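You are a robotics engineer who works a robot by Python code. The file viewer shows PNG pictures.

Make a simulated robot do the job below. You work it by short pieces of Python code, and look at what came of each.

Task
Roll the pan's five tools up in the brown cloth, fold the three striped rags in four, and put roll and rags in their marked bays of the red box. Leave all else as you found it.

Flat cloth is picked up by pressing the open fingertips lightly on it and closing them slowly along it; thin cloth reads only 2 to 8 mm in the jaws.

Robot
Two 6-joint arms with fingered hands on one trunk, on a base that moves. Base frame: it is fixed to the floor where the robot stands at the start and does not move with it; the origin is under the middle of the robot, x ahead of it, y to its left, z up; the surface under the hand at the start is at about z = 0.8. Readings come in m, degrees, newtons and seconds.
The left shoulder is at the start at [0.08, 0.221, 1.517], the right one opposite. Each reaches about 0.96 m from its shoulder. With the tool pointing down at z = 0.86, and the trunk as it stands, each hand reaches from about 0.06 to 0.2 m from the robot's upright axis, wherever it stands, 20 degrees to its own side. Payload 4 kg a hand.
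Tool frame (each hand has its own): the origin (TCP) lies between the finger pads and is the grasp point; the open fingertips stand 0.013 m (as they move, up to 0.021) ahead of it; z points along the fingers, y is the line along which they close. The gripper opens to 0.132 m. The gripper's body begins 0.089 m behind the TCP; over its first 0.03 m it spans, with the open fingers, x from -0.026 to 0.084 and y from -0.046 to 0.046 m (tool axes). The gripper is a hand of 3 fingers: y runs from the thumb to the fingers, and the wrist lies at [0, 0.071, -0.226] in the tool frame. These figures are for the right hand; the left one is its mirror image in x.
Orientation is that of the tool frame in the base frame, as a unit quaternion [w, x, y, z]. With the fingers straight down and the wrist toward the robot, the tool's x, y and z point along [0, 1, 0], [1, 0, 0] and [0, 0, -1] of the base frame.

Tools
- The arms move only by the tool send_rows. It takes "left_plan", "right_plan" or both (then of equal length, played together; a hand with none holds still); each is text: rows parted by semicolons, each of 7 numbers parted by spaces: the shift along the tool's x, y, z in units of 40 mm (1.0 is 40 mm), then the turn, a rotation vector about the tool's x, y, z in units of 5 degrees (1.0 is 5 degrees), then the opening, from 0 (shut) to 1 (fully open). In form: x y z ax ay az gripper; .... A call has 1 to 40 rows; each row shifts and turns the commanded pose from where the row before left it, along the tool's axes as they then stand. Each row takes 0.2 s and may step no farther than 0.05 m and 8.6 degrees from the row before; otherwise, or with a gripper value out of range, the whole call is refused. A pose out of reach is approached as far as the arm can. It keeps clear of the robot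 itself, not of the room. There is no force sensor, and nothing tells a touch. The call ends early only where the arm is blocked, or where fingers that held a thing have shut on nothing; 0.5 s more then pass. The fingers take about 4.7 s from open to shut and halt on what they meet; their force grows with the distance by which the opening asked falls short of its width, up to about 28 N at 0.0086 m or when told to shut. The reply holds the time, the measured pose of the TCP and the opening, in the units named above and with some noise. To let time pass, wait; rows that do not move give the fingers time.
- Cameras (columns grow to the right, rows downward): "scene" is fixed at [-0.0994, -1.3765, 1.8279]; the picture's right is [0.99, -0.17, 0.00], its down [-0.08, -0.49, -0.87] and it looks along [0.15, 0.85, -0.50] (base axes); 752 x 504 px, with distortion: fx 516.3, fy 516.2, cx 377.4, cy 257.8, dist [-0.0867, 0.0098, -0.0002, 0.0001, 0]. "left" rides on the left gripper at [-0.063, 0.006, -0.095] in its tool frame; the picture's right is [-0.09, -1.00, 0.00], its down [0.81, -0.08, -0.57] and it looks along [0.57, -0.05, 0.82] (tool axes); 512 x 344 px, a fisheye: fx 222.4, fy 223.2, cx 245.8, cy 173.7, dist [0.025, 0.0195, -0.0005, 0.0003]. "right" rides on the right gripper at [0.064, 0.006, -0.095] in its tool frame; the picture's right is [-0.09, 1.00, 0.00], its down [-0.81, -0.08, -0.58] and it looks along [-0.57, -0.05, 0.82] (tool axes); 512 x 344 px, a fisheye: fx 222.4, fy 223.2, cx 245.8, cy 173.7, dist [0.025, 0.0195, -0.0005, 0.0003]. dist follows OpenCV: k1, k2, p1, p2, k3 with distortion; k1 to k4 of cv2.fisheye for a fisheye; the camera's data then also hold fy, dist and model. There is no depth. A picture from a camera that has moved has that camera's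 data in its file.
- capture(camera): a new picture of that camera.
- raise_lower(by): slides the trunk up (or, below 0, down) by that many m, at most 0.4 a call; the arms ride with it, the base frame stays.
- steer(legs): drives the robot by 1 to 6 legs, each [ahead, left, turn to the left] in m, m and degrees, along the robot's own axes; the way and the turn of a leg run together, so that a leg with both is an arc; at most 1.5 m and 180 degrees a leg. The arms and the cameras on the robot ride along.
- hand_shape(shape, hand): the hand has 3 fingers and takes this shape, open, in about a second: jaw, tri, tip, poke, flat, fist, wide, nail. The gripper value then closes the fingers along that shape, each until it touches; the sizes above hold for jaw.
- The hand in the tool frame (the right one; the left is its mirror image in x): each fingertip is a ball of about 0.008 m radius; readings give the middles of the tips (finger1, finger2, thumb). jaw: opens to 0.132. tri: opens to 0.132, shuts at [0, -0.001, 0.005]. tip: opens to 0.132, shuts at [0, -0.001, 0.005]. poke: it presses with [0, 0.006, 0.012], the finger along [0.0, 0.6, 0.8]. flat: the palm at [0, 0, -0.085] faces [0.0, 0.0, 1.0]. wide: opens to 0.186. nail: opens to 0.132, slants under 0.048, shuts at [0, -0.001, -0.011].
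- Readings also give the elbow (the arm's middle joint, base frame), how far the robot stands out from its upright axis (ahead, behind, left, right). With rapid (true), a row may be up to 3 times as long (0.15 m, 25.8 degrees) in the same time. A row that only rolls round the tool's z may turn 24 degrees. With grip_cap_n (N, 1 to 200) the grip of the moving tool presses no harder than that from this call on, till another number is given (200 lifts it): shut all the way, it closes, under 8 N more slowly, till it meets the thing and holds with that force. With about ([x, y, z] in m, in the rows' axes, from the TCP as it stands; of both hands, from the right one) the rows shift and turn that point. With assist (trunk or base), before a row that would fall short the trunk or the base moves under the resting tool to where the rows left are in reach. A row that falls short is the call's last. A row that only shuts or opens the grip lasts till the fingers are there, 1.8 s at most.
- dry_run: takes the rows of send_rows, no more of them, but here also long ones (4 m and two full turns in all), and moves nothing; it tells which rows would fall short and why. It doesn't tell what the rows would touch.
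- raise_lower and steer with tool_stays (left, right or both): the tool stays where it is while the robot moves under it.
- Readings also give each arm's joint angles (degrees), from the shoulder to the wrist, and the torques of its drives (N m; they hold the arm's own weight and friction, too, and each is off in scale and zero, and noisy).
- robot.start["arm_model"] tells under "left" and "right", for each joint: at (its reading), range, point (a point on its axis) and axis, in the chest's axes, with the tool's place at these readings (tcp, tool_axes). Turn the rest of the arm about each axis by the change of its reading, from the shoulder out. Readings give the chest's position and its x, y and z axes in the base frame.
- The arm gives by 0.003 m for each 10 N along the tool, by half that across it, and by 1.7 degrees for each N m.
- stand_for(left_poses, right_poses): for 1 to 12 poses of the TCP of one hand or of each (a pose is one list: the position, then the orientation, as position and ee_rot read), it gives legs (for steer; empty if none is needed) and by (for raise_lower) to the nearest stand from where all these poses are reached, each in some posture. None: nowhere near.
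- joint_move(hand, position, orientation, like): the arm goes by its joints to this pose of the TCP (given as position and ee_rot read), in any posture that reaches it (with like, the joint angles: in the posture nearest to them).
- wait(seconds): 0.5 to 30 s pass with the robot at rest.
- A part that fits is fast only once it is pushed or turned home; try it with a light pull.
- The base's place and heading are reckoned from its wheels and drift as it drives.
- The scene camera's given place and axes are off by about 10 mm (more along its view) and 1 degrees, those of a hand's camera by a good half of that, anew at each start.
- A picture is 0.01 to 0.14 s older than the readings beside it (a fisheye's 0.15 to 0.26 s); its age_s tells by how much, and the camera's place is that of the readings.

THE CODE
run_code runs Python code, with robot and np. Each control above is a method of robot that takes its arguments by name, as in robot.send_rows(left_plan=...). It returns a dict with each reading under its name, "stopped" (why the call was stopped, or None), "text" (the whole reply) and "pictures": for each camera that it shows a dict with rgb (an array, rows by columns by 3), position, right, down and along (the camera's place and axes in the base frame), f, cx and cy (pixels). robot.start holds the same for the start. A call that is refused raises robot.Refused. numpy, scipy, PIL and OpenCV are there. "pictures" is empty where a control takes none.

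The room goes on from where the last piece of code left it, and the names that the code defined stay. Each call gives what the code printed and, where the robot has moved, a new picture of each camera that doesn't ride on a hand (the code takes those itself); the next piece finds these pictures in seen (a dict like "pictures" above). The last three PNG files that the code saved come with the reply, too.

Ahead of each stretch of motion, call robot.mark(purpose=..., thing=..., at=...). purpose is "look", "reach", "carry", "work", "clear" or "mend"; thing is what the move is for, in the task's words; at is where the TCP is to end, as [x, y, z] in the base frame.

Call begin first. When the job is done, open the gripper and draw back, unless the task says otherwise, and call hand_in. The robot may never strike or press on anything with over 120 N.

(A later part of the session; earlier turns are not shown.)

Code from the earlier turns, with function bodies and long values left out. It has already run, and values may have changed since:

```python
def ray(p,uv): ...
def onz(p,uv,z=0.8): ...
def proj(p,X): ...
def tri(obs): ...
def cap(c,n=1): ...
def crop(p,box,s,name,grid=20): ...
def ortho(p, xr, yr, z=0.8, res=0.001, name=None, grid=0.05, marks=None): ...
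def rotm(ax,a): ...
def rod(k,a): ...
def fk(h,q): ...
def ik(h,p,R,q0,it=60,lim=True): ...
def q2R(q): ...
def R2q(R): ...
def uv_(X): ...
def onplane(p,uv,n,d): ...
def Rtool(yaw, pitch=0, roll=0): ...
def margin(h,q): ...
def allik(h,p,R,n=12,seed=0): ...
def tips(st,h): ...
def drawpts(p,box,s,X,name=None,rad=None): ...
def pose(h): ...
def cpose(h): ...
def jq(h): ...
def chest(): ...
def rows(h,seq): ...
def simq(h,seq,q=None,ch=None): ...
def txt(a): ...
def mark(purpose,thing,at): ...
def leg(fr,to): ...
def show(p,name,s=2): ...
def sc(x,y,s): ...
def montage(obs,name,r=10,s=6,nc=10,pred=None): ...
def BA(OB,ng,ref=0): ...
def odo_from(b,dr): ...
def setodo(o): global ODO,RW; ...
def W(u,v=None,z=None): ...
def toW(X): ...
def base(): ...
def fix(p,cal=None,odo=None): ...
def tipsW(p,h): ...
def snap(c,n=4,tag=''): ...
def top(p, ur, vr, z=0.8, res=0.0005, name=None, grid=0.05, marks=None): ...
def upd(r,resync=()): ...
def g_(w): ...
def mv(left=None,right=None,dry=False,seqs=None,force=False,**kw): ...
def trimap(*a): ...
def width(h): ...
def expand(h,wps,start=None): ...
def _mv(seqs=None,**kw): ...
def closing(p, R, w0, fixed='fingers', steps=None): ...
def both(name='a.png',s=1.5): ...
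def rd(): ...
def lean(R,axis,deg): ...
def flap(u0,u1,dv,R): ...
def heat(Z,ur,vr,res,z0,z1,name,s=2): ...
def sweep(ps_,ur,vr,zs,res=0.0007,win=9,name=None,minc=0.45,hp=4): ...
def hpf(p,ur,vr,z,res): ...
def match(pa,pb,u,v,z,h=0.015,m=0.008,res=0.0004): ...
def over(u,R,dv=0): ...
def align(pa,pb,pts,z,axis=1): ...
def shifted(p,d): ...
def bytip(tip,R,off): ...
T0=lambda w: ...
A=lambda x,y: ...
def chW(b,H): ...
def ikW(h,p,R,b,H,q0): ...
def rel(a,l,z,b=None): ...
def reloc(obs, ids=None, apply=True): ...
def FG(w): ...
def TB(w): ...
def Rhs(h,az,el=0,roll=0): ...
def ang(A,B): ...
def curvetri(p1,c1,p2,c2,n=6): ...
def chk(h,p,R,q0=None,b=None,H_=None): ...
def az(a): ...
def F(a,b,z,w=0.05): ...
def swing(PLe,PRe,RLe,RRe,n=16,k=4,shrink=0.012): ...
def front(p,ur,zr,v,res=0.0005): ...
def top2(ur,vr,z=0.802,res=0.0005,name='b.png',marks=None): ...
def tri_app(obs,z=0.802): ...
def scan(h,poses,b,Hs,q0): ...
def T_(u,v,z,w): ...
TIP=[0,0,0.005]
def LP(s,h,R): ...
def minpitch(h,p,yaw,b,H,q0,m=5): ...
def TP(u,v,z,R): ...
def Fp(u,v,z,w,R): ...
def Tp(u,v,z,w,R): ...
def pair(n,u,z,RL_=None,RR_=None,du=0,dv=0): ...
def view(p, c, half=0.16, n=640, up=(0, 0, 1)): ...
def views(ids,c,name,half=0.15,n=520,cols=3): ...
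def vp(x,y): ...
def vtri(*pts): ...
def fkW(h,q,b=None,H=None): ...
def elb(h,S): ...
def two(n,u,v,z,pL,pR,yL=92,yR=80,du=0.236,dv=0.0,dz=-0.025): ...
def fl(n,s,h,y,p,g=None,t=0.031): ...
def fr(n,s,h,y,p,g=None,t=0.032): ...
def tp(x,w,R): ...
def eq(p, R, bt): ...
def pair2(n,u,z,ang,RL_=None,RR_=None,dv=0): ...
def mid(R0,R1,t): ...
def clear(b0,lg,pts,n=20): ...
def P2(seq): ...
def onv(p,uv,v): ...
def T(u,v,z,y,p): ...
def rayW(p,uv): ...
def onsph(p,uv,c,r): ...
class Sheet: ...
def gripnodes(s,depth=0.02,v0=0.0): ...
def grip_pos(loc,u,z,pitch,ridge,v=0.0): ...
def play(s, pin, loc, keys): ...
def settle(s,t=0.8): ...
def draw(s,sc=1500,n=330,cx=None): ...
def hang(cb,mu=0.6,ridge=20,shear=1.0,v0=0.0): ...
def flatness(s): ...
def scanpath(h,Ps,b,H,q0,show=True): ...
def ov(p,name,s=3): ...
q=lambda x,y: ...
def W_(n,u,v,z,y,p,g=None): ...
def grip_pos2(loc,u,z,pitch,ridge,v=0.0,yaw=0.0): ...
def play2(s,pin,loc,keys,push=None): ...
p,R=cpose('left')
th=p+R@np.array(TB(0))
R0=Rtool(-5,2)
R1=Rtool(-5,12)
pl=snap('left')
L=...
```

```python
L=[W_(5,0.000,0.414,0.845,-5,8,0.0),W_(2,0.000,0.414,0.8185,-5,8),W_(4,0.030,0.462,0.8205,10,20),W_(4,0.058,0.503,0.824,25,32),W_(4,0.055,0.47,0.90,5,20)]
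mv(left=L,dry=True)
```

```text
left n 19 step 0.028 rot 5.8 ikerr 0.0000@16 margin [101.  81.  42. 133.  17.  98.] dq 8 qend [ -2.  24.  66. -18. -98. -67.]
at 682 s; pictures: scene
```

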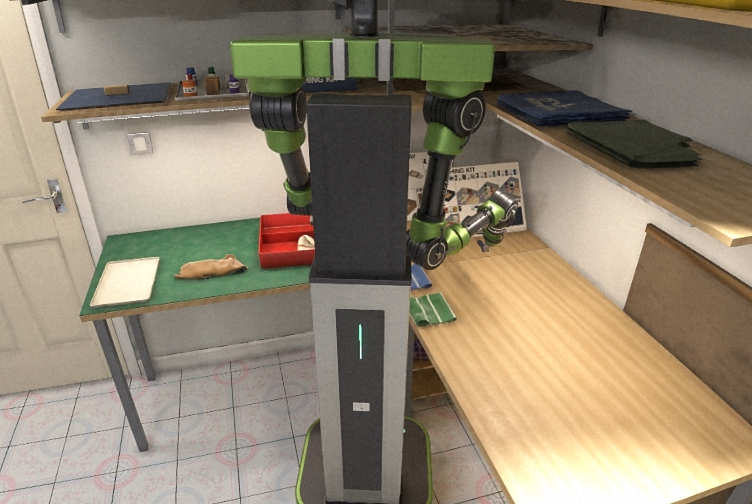

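```python
mark('mend','cream striped rag',L[3][1])
r=mv(left=L)
pl=snap('left'); ps=snap('scene')
crop(pl,(0,0,512,344),3,'a.png',50)
top(pl,(-0.2,0.16),(0.33,0.57),0.807,0.0004,'b.png')
```

```text
left t 686.8 at [0.054 0.47  0.905] err mm [0.8 0.1 0.5] deg 0.2 w 0.0 q [ -2.  24.  67. -18. -98. -67.]
at 687 s; pictures: scene, a.png, b.png
```

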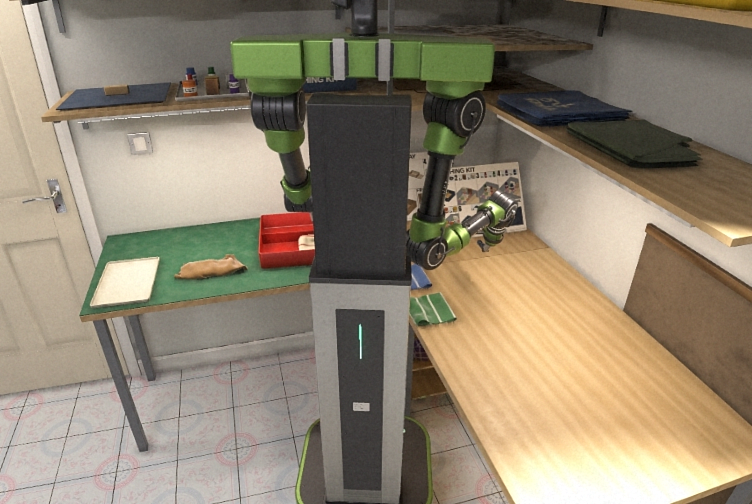

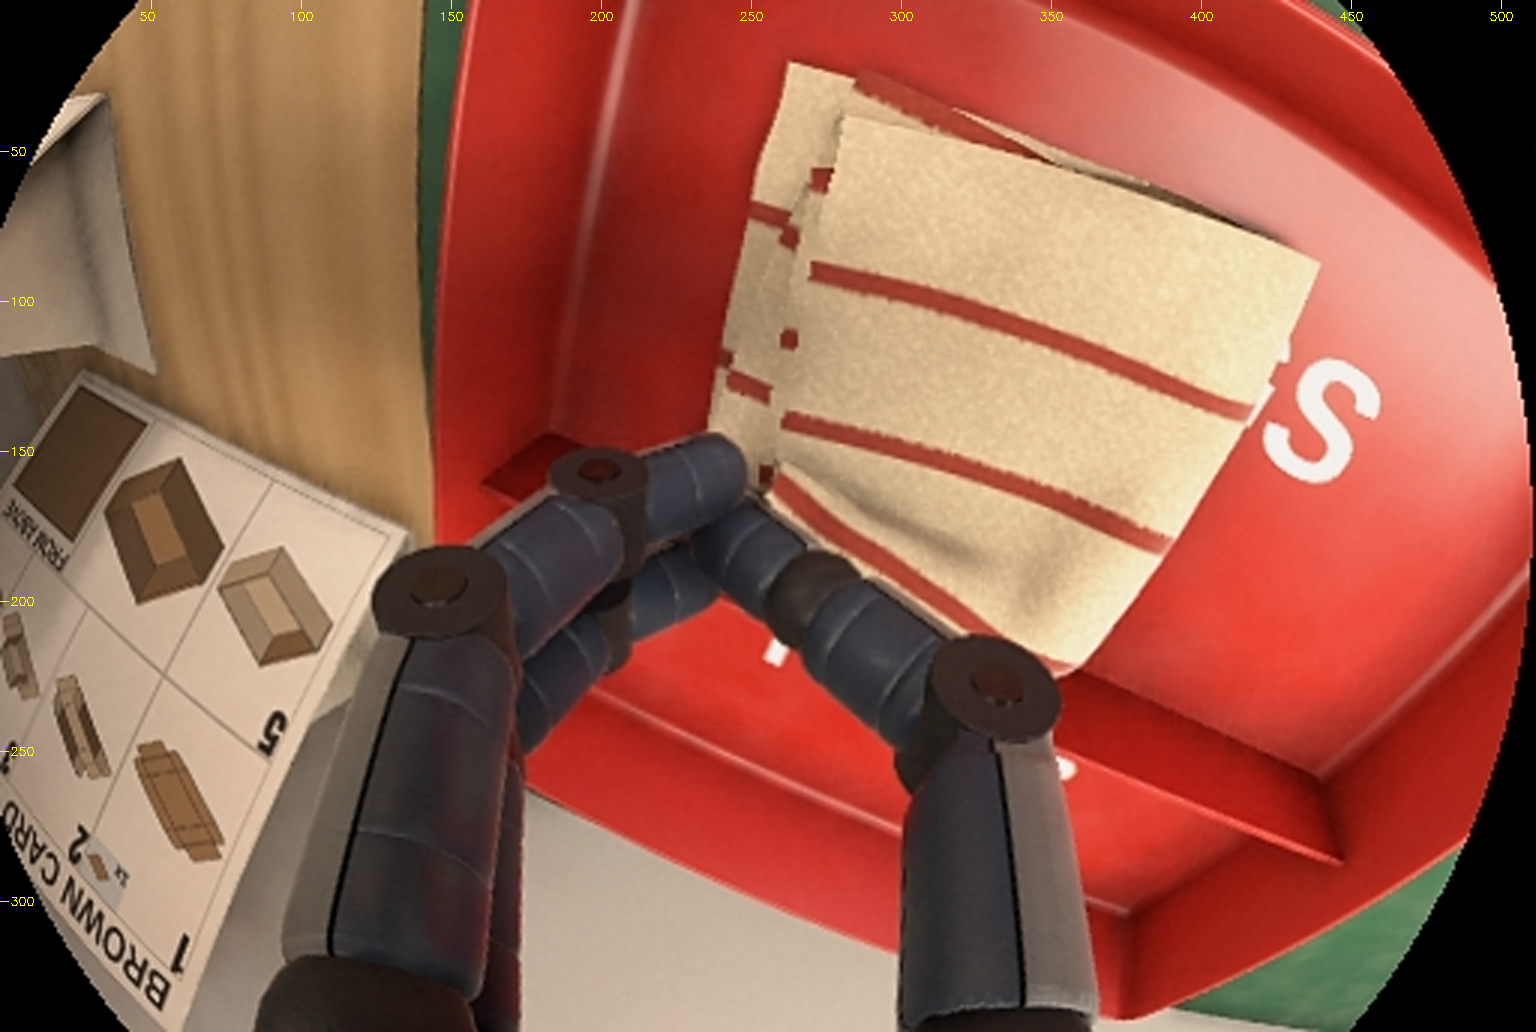

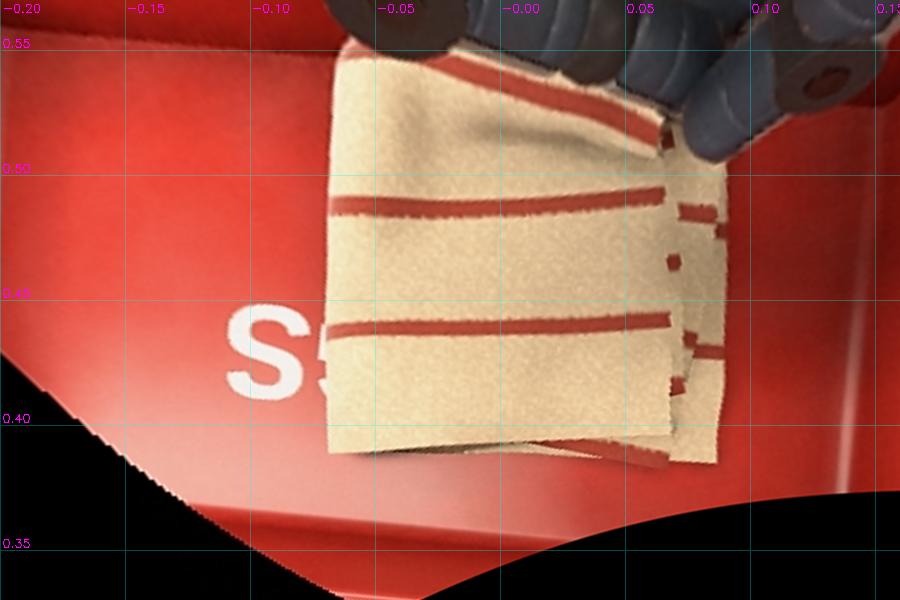

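```python
Ra=Rtool(0,40)
L=[W_(3,0.08,0.42,0.935,0,28,g_(0.012)),W_(4,0.15,0.28,0.925,0,36,g_(0.03)),(5,Tp(0.195,0.165,0.835,0.042,Ra),Ra,g_(0.042))]
mv(left=L,dry=True)
mark('reach','blue striped rag',L[-1][1])
r=mv(left=L)
pl=snap('left'); ps=snap('scene')
crop(pl,(0,0,512,344),3,'a.png',50)
top(pl,(0.14,0.42),(0.04,0.30),0.804,0.0003,'b.png')
```

```text
left n 12 step 0.044 rot 3.1 ikerr 0.0000@5 margin [ 71.  58.  45. 148.  11. 100.] dq 7 qend [-36.  -8.  95.   0. -87. -37.]
left t 689.8 at [0.215 0.165 0.858] err mm [ 0.1 -0.3  0.9] deg 0.4 w 0.0421 q [-36.  -8.  96.  -0. -88. -36.]
at 690 s; pictures: scene, a.png, b.png
```

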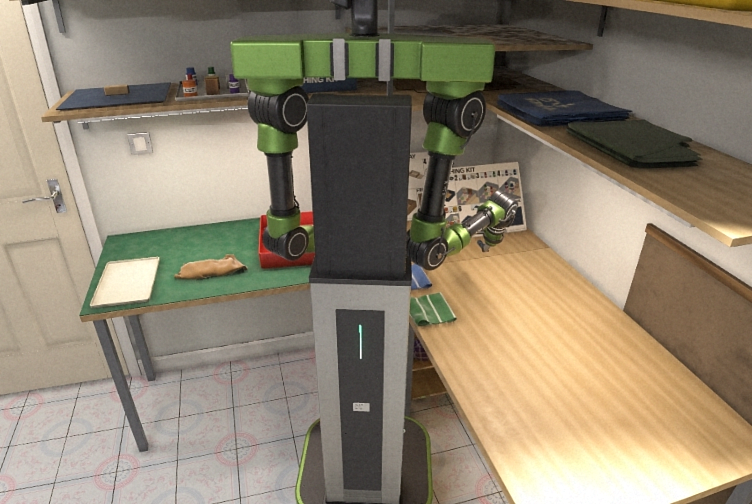

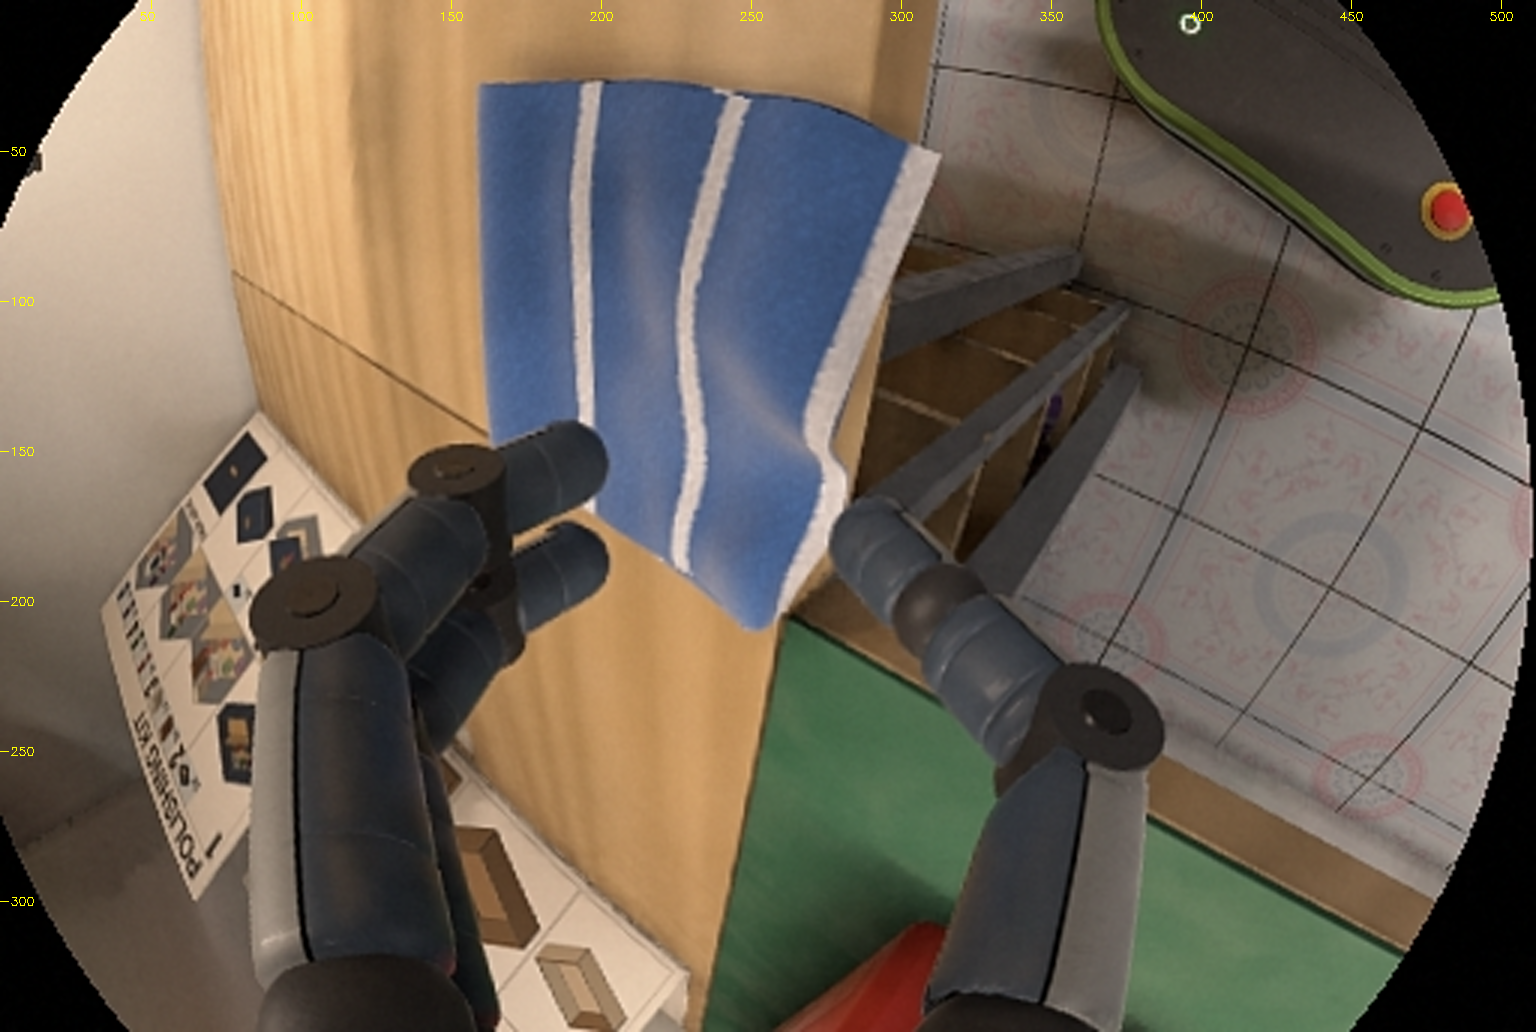

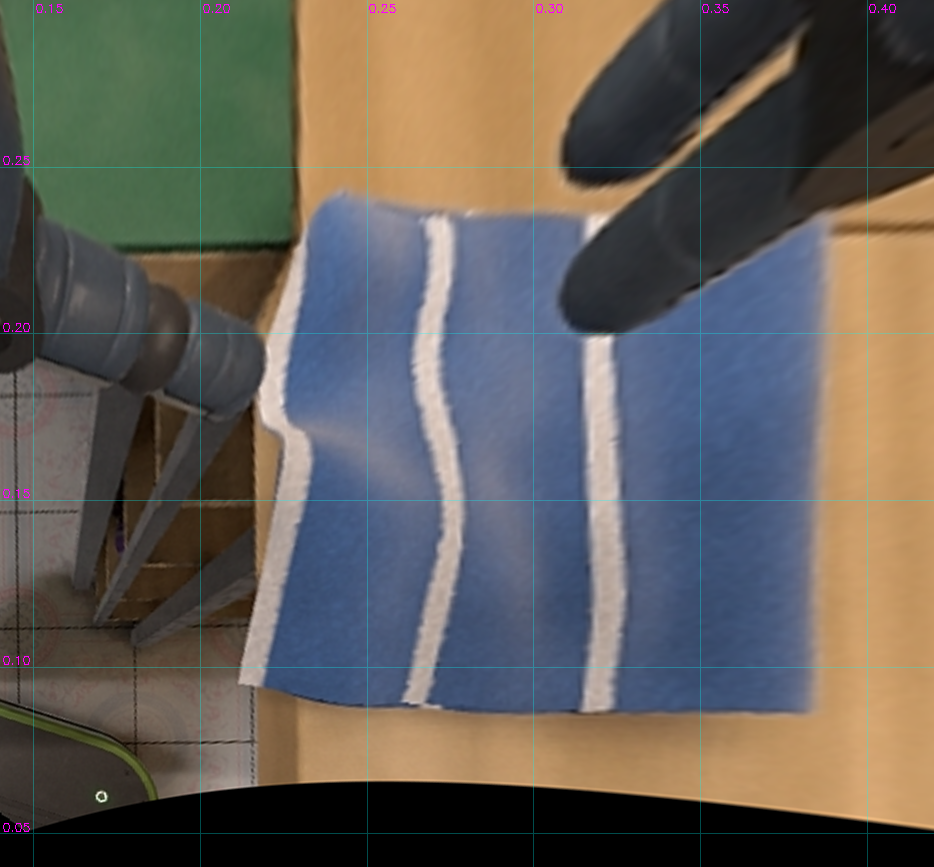

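```python
vv=0.161
def FW(n,u,z,w,pitch,v=None,yaw=0):
    R=Rtool(yaw,pitch); return (n,Fp(u,vv if v is None else v,z,w,R),R,g_(w))
def TW(n,u,z,w,pitch,v=None,yaw=0):
    R=Rtool(yaw,pitch); return (n,Tp(u,vv if v is None else v,z,w,R),R,g_(w))
L=[TW(3,0.200,0.795,0.0435,32),TW(2,0.2185,0.787,0.0435,28),FW(2,0.274,0.8092,0.0435,24),FW(7,0.2425,0.8092,0.025,40)]
for n,p,R,g in L: print(p+R@np.array(TB(g*0.132)),p+R@np.array(FG(g*0.132)))
mv(left=L,dry=True)
```

```text
[0.2   0.161 0.795] [0.252 0.161 0.826]
[0.218 0.161 0.787] [0.272 0.161 0.815]
[0.218 0.161 0.786] [0.274 0.161 0.809]
[0.21  0.161 0.783] [0.242 0.161 0.809]
left n 14 step 0.018 rot 2.7 ikerr 0.0000@3 margin [ 63.  59.  55. 157.  22. 136.] dq 4 qend [-37.  -5.  82.   0. -77. -36.]
at 690 s; pictures: scene
```

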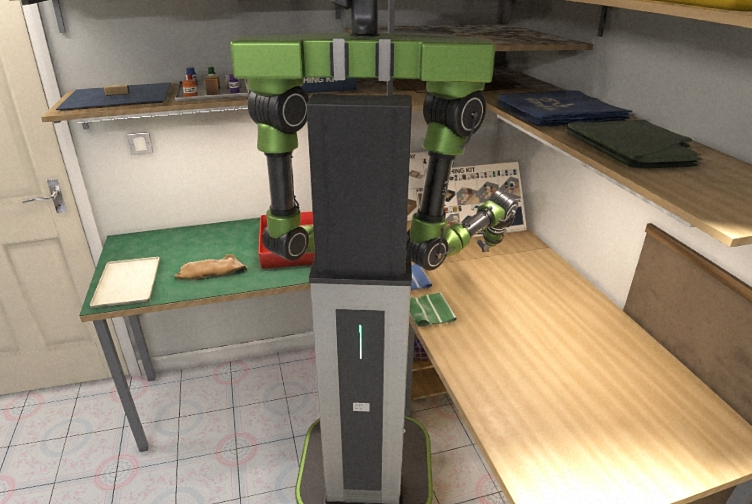

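```python
mark('reach','blue striped rag',L[-1][1])
r=mv(left=L); rd()
pl=snap('left'); ps=snap('scene')
crop(pl,(100,0,420,300),4,'a.png',20)
top(pl,(0.14,0.42),(0.04,0.30),0.804,0.0003,'b.png')
```

```text
left t 693.2 at [0.224 0.162 0.803] err mm [0.9 0.8 3. ] deg 0.2 w 0.0183 q [-37.  -6.  83.   0. -78. -35.]
left tipsW [[0.2388, 0.1495, 0.8094], [0.2394, 0.1734, 0.8098], [0.2155, 0.161, 0.7922]] tool [[-0.0122, 0.0152, 0.0042], [0.0117, 0.0158, 0.0044], [-0.0008, -0.0138, 0.0024]] tq [-0.07, 2.94, -0.63, 4.72, -0.22, -0.66, -0.09]
right tipsW [[0.5232, 0.1137, 0.9925], [0.548, 0.1126, 0.992], [0.5343, 0.0915, 0.9625]] tool [[0.0121, 0.0182, 0.0044], [-0.0127, 0.018, 0.005], [-0.0003, -0.0187, 0.004]] tq [2.34, 4.67, -0.02, 6.3, -0.04, -0.14, 0.0]
at 693 s; pictures: scene, a.png, b.png
```

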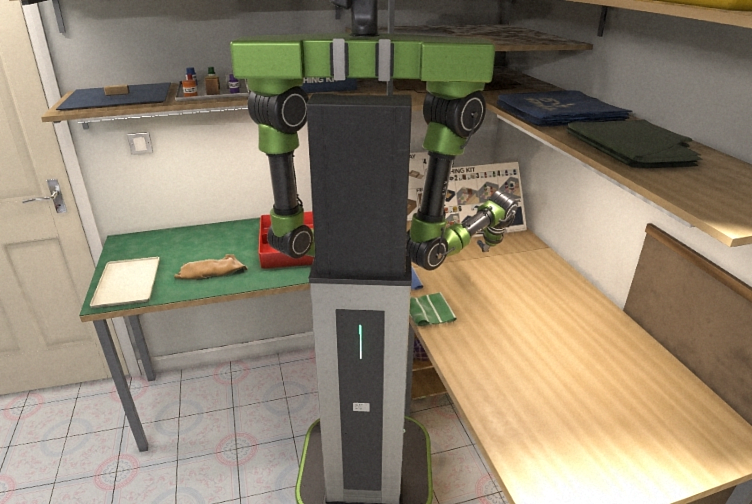

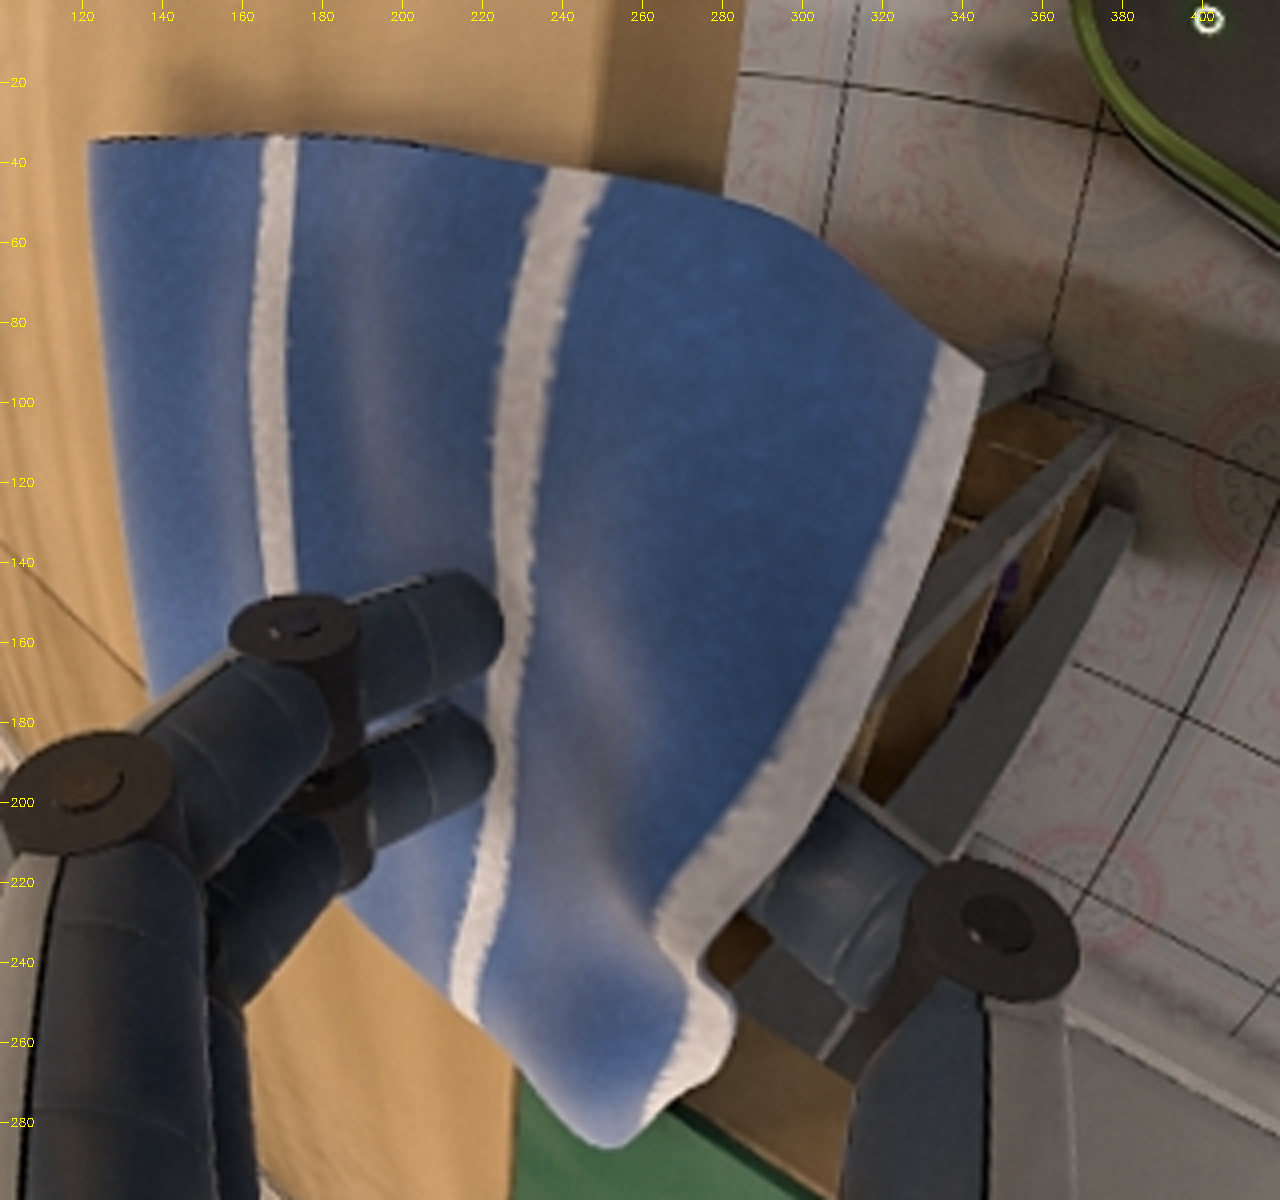

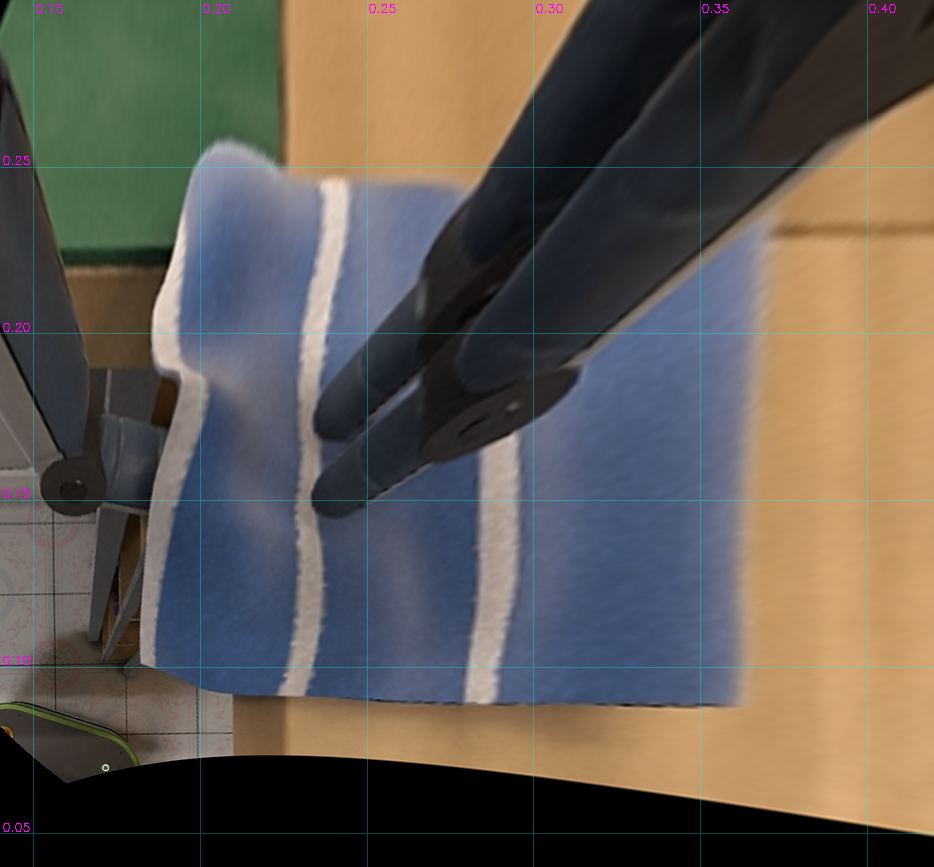

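```python
L=[TW(3,0.2165,0.797,0.022,50),TW(3,0.2195,0.804,0.015,57),TW(4,0.220,0.807,0.0,57),(2,None,None,None)]
mark('reach','blue striped rag',L[2][1])
r=mv(left=L,grip_cap_n=24); rd()
pl=snap('left')
crop(pl,(120,20,380,300),4,'a.png',20)
```

```text
left t 697.4 at [0.222 0.161 0.818] err mm [0.5 0.  1.2] deg 0.2 w 0.0 q [-30. -12.  85.  13. -62. -48.]
left tipsW [[0.2301, 0.149, 0.8202], [0.2293, 0.1733, 0.8189], [0.2216, 0.1611, 0.8104]] tool [[-0.012, 0.0063, 0.0055], [0.0123, 0.0048, 0.0055], [0.0001, -0.0066, 0.0037]] tq [0.29, 3.25, -0.73, 6.53, 0.04, 0.01, 0.0]
right tipsW [[0.5232, 0.1137, 0.9925], [0.548, 0.1126, 0.992], [0.5343, 0.0915, 0.9625]] tool [[0.0121, 0.0182, 0.0044], [-0.0127, 0.018, 0.005], [-0.0003, -0.0187, 0.004]] tq [2.88, 4.37, 0.07, 6.08, 0.01, -0.09, 0.04]
at 697 s; pictures: scene, a.png
```

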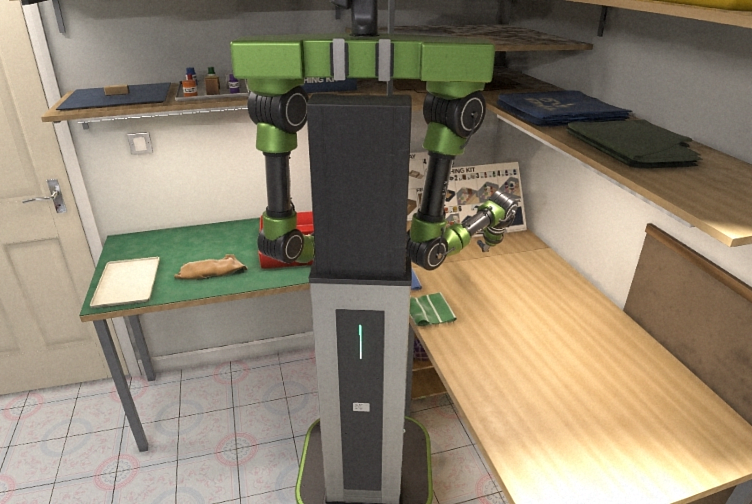

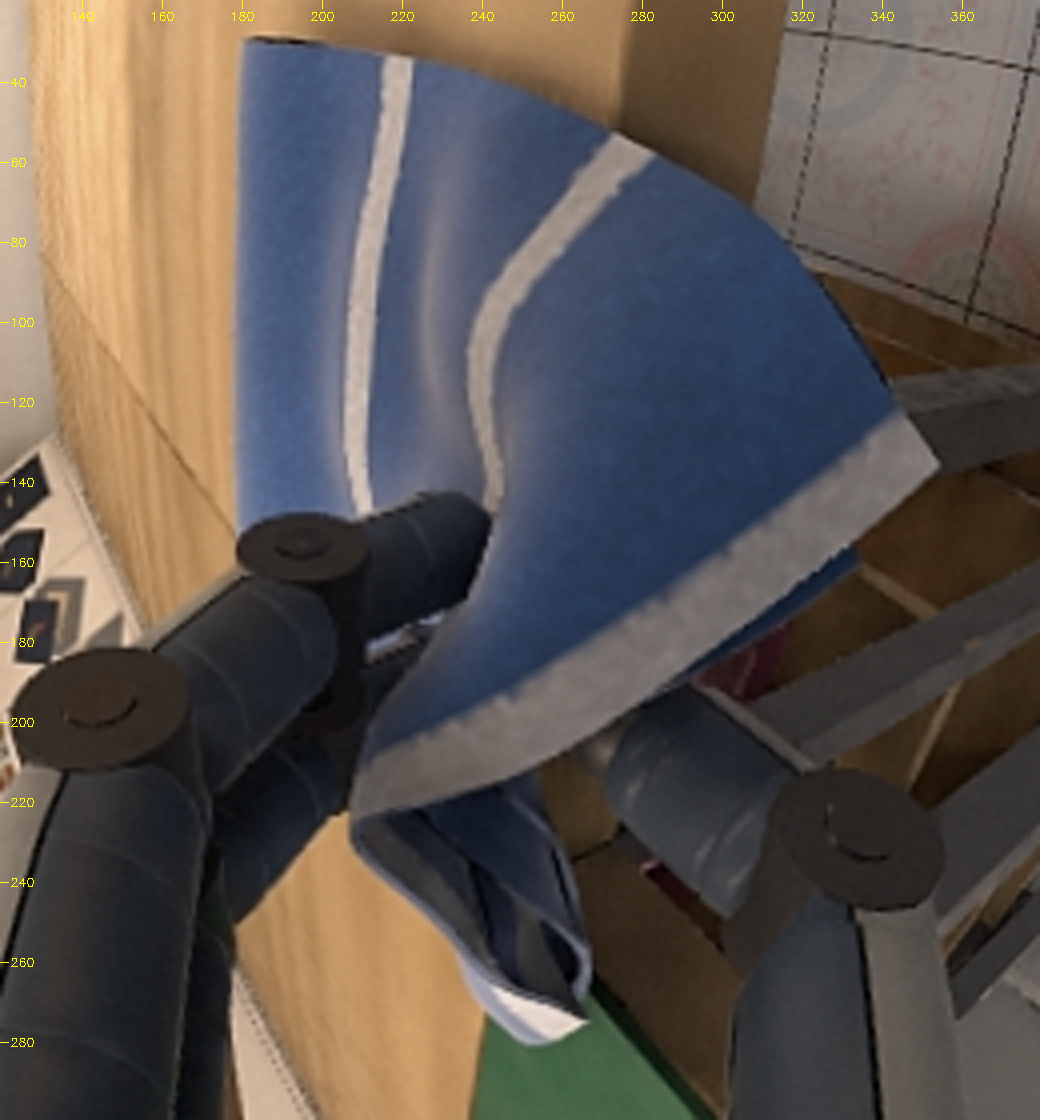

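```python
L=[W_(4,0.245,0.161,0.868,0,57)]
mark('carry','blue striped rag',L[-1][1])
r=mv(left=L)
pl=snap('left'); ps=snap('scene')
crop(pl,(120,20,400,300),4,'a.png',20)
crop(ps,(390,230,470,330),8,'b.png',20)
```

```text
left t 698.8 at [0.24  0.161 0.871] err mm [-0.4 -0.3  0.4] deg 0.3 w 0.0 q [-33. -12.  95.  11. -70. -43.]
at 699 s; pictures: scene, a.png, b.png
```

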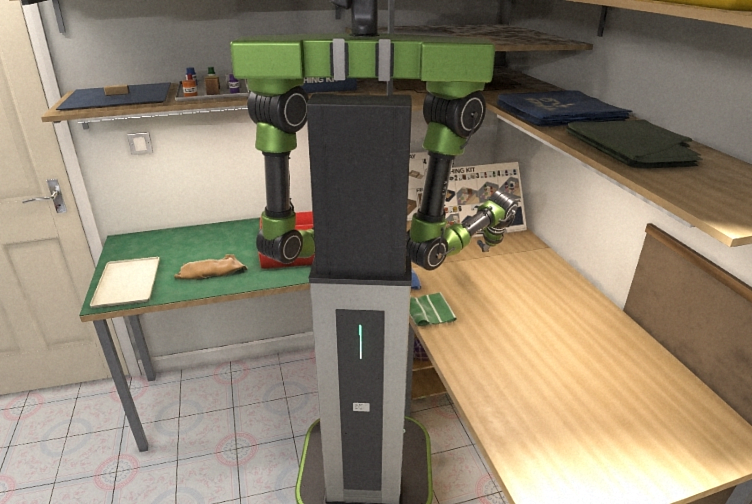

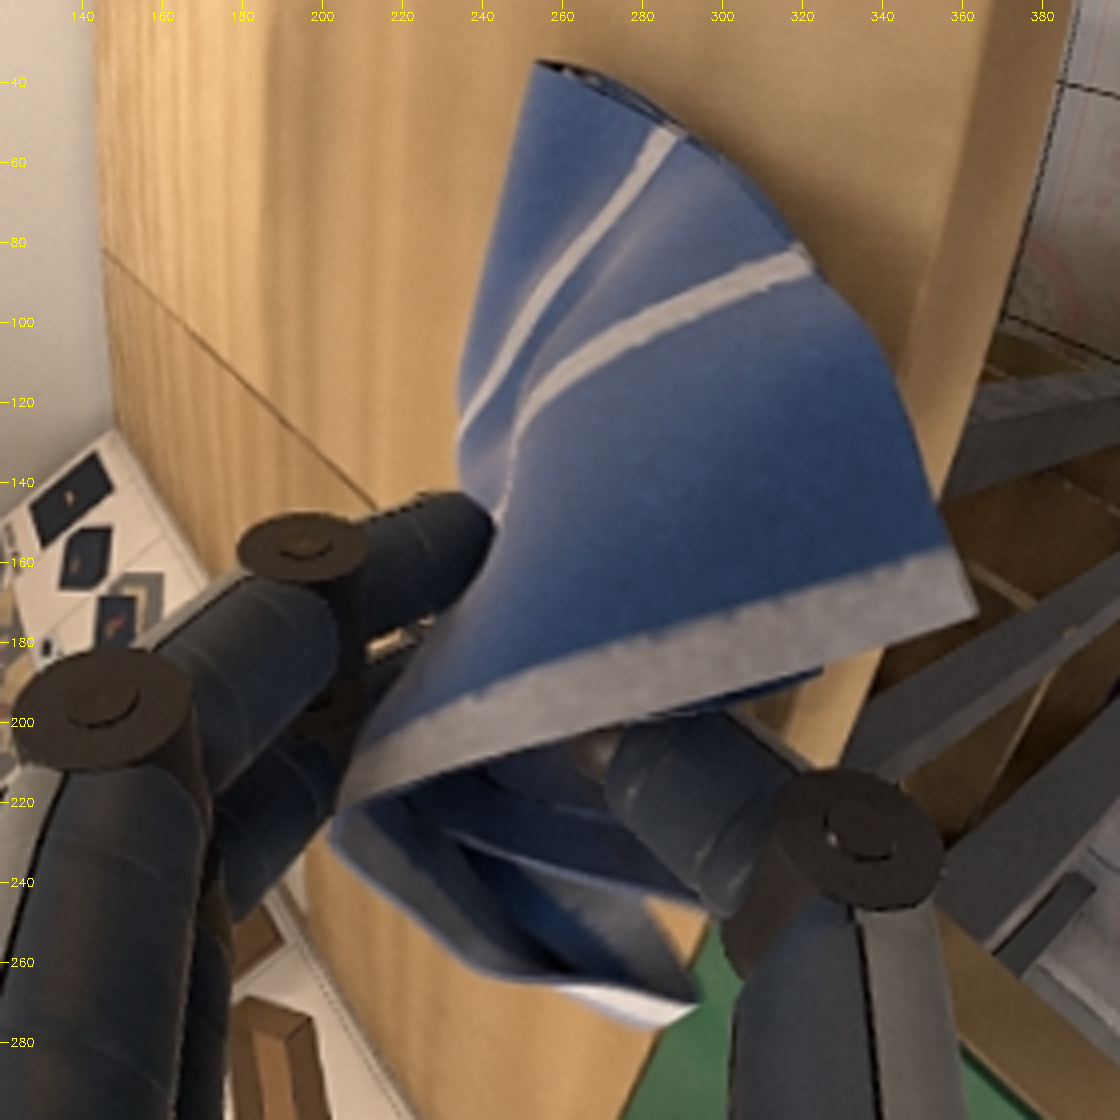

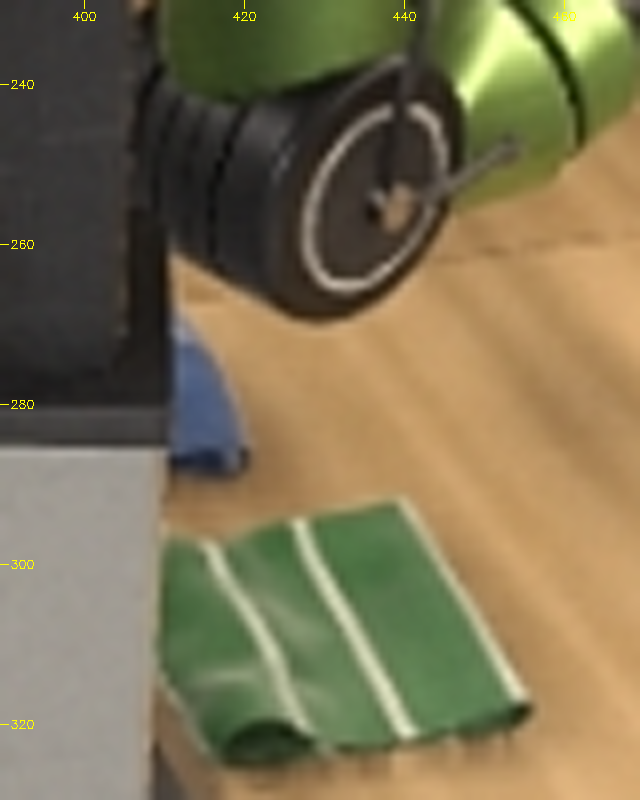

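```python
L=[W_(4,0.258,0.175,0.955,0,60),W_(4,0.205,0.28,1.03,-2,64),W_(5,0.05,0.40,1.04,-5,62),W_(6,-0.115,0.461,1.015,-5,50),W_(5,-0.135,0.466,0.955,-5,27)]
mv(left=L,dry=True)
mark('carry','blue striped rag',L[-1][1])
r=mv(left=L)
pl=snap('left'); ps=snap('scene')
crop(pl,(0,0,512,344),3,'a.png',50)
crop(ps,(240,195,330,275),9,'b.png',10)
```

```text
left n 24 step 0.043 rot 4.6 ikerr 0.0000@10 margin [ 75.  54.  35. 141.   6.  67.] dq 6 qend [  22.   19.   82.  -13.  -98. -102.]
left t 704.4 at [-0.137  0.466  0.96 ] err mm [-0.2 -0.1  0.6] deg 0.3 w 0.0 q [  22.   19.   83.  -13.  -99. -102.]
at 705 s; pictures: scene, a.png, b.png
```

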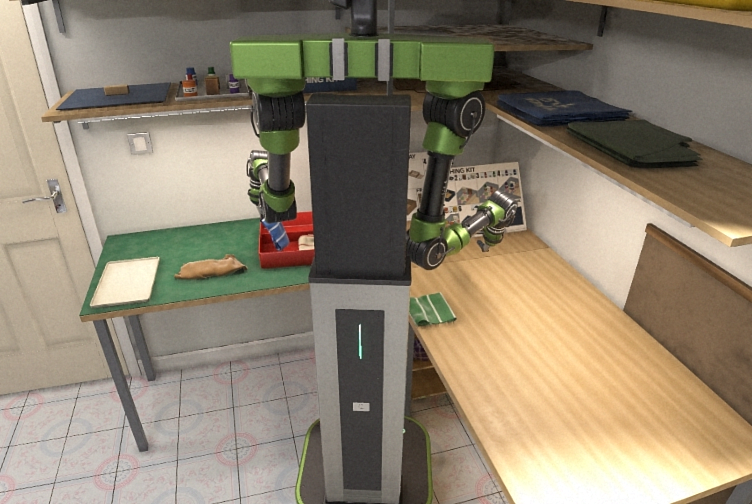

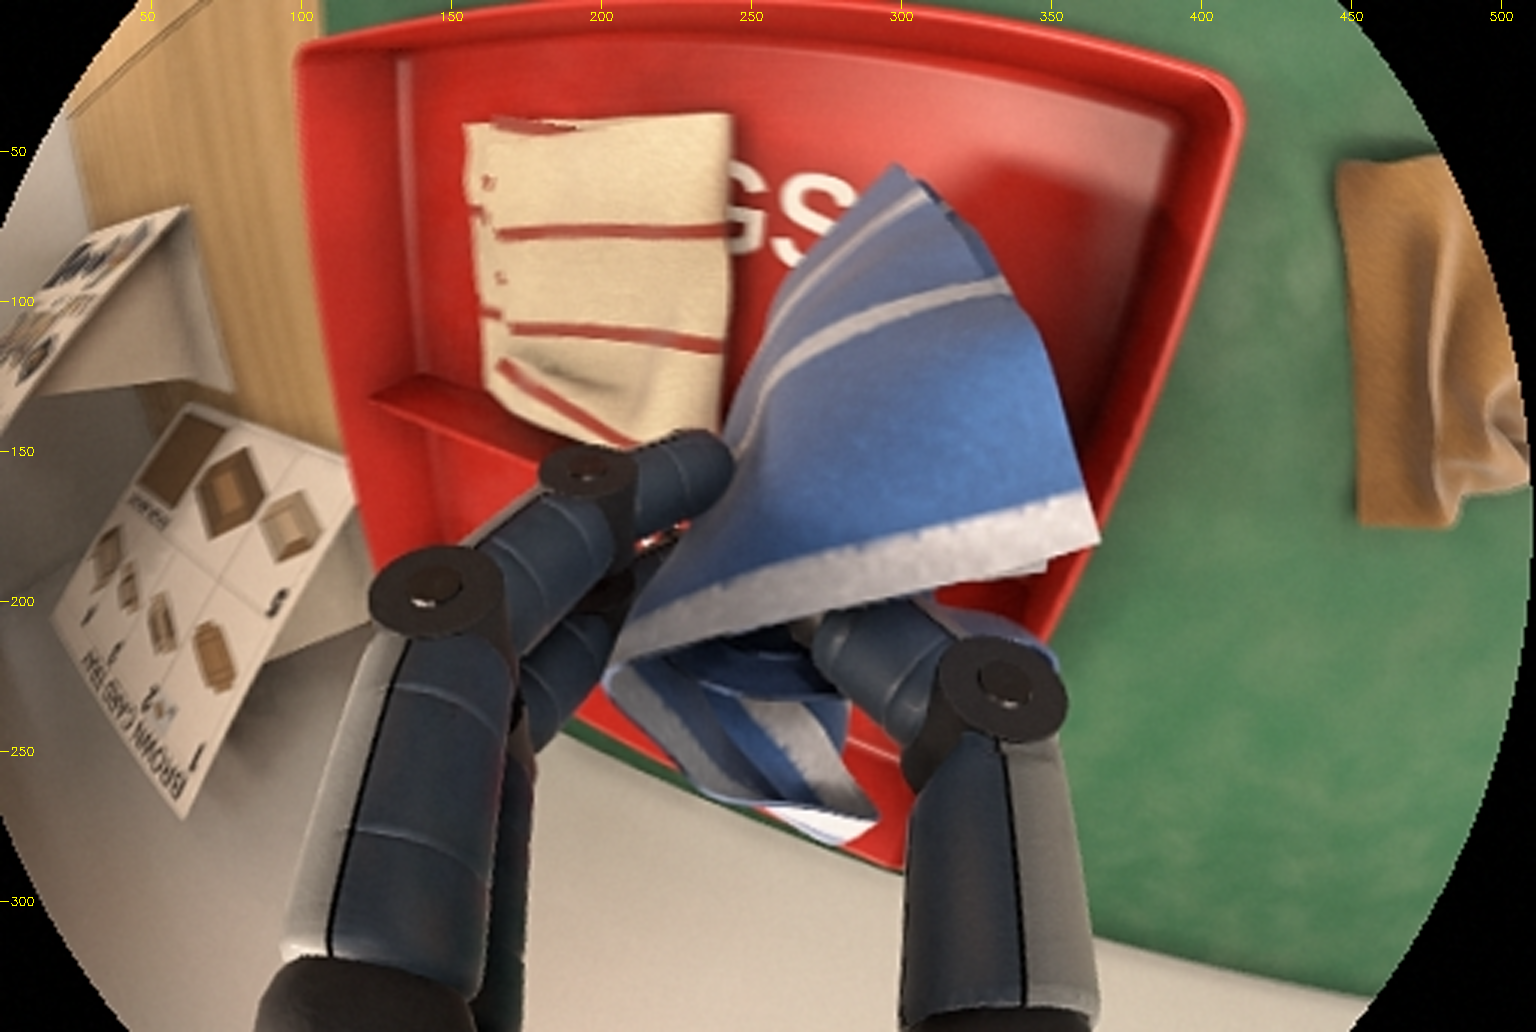

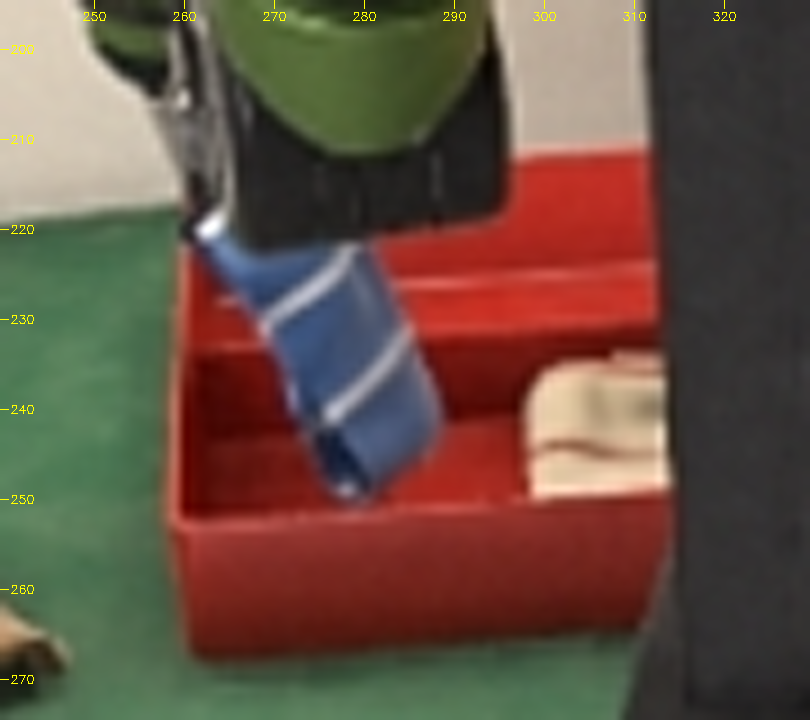

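```python
p,R=pose('left'); c=p+R@TIP
print(c,tri([(pl,(299,55)),(ps,(279.3,250.5))]))
print(onsph(pl,(299,55),c,0.138))
```

```text
[-0.135  0.466  0.956] (array([-0.143,  0.403,  0.855]), [array([4.5, 0.1]), array([ 0.9, -0.4])])
(array([-0.054, -0.07 ,  0.106]), array([ 0.002, -0.062, -0.123]))
at 705 s; pictures: none, as the robot has not moved
```

```python
L=[W_(2,-0.128,0.466,0.928,-5,21),W_(4,-0.07,0.461,0.903,-5,12),W_(4,-0.01,0.456,0.866,-5,3),W_(5,0.040,0.452,0.834,-5,-6)]
mv(left=L,dry=True)
mark('carry','blue striped rag',L[-1][1])
r=mv(left=L)
pl=snap('left'); ps=snap('scene')
crop(pl,(0,0,512,344),3,'a.png',50)
top(pl,(-0.2,0.16),(0.33,0.57),0.815,0.0004,'b.png')
crop(ps,(260,205,330,265),9,'c.png',10)
```

```text
left n 15 step 0.019 rot 3.0 ikerr 0.0000@14 margin [ 86.  84.  33. 123.  18.  72.] dq 6 qend [-12.  34.  35. -41. -91. -58.]
left t 708.9 at [0.041 0.452 0.839] err mm [ 0.3 -0.4  0. ] deg 0.5 w 0.0 q [-12.  33.  36. -41. -92. -58.]
at 709 s; pictures: scene, a.png, b.png, c.png
```

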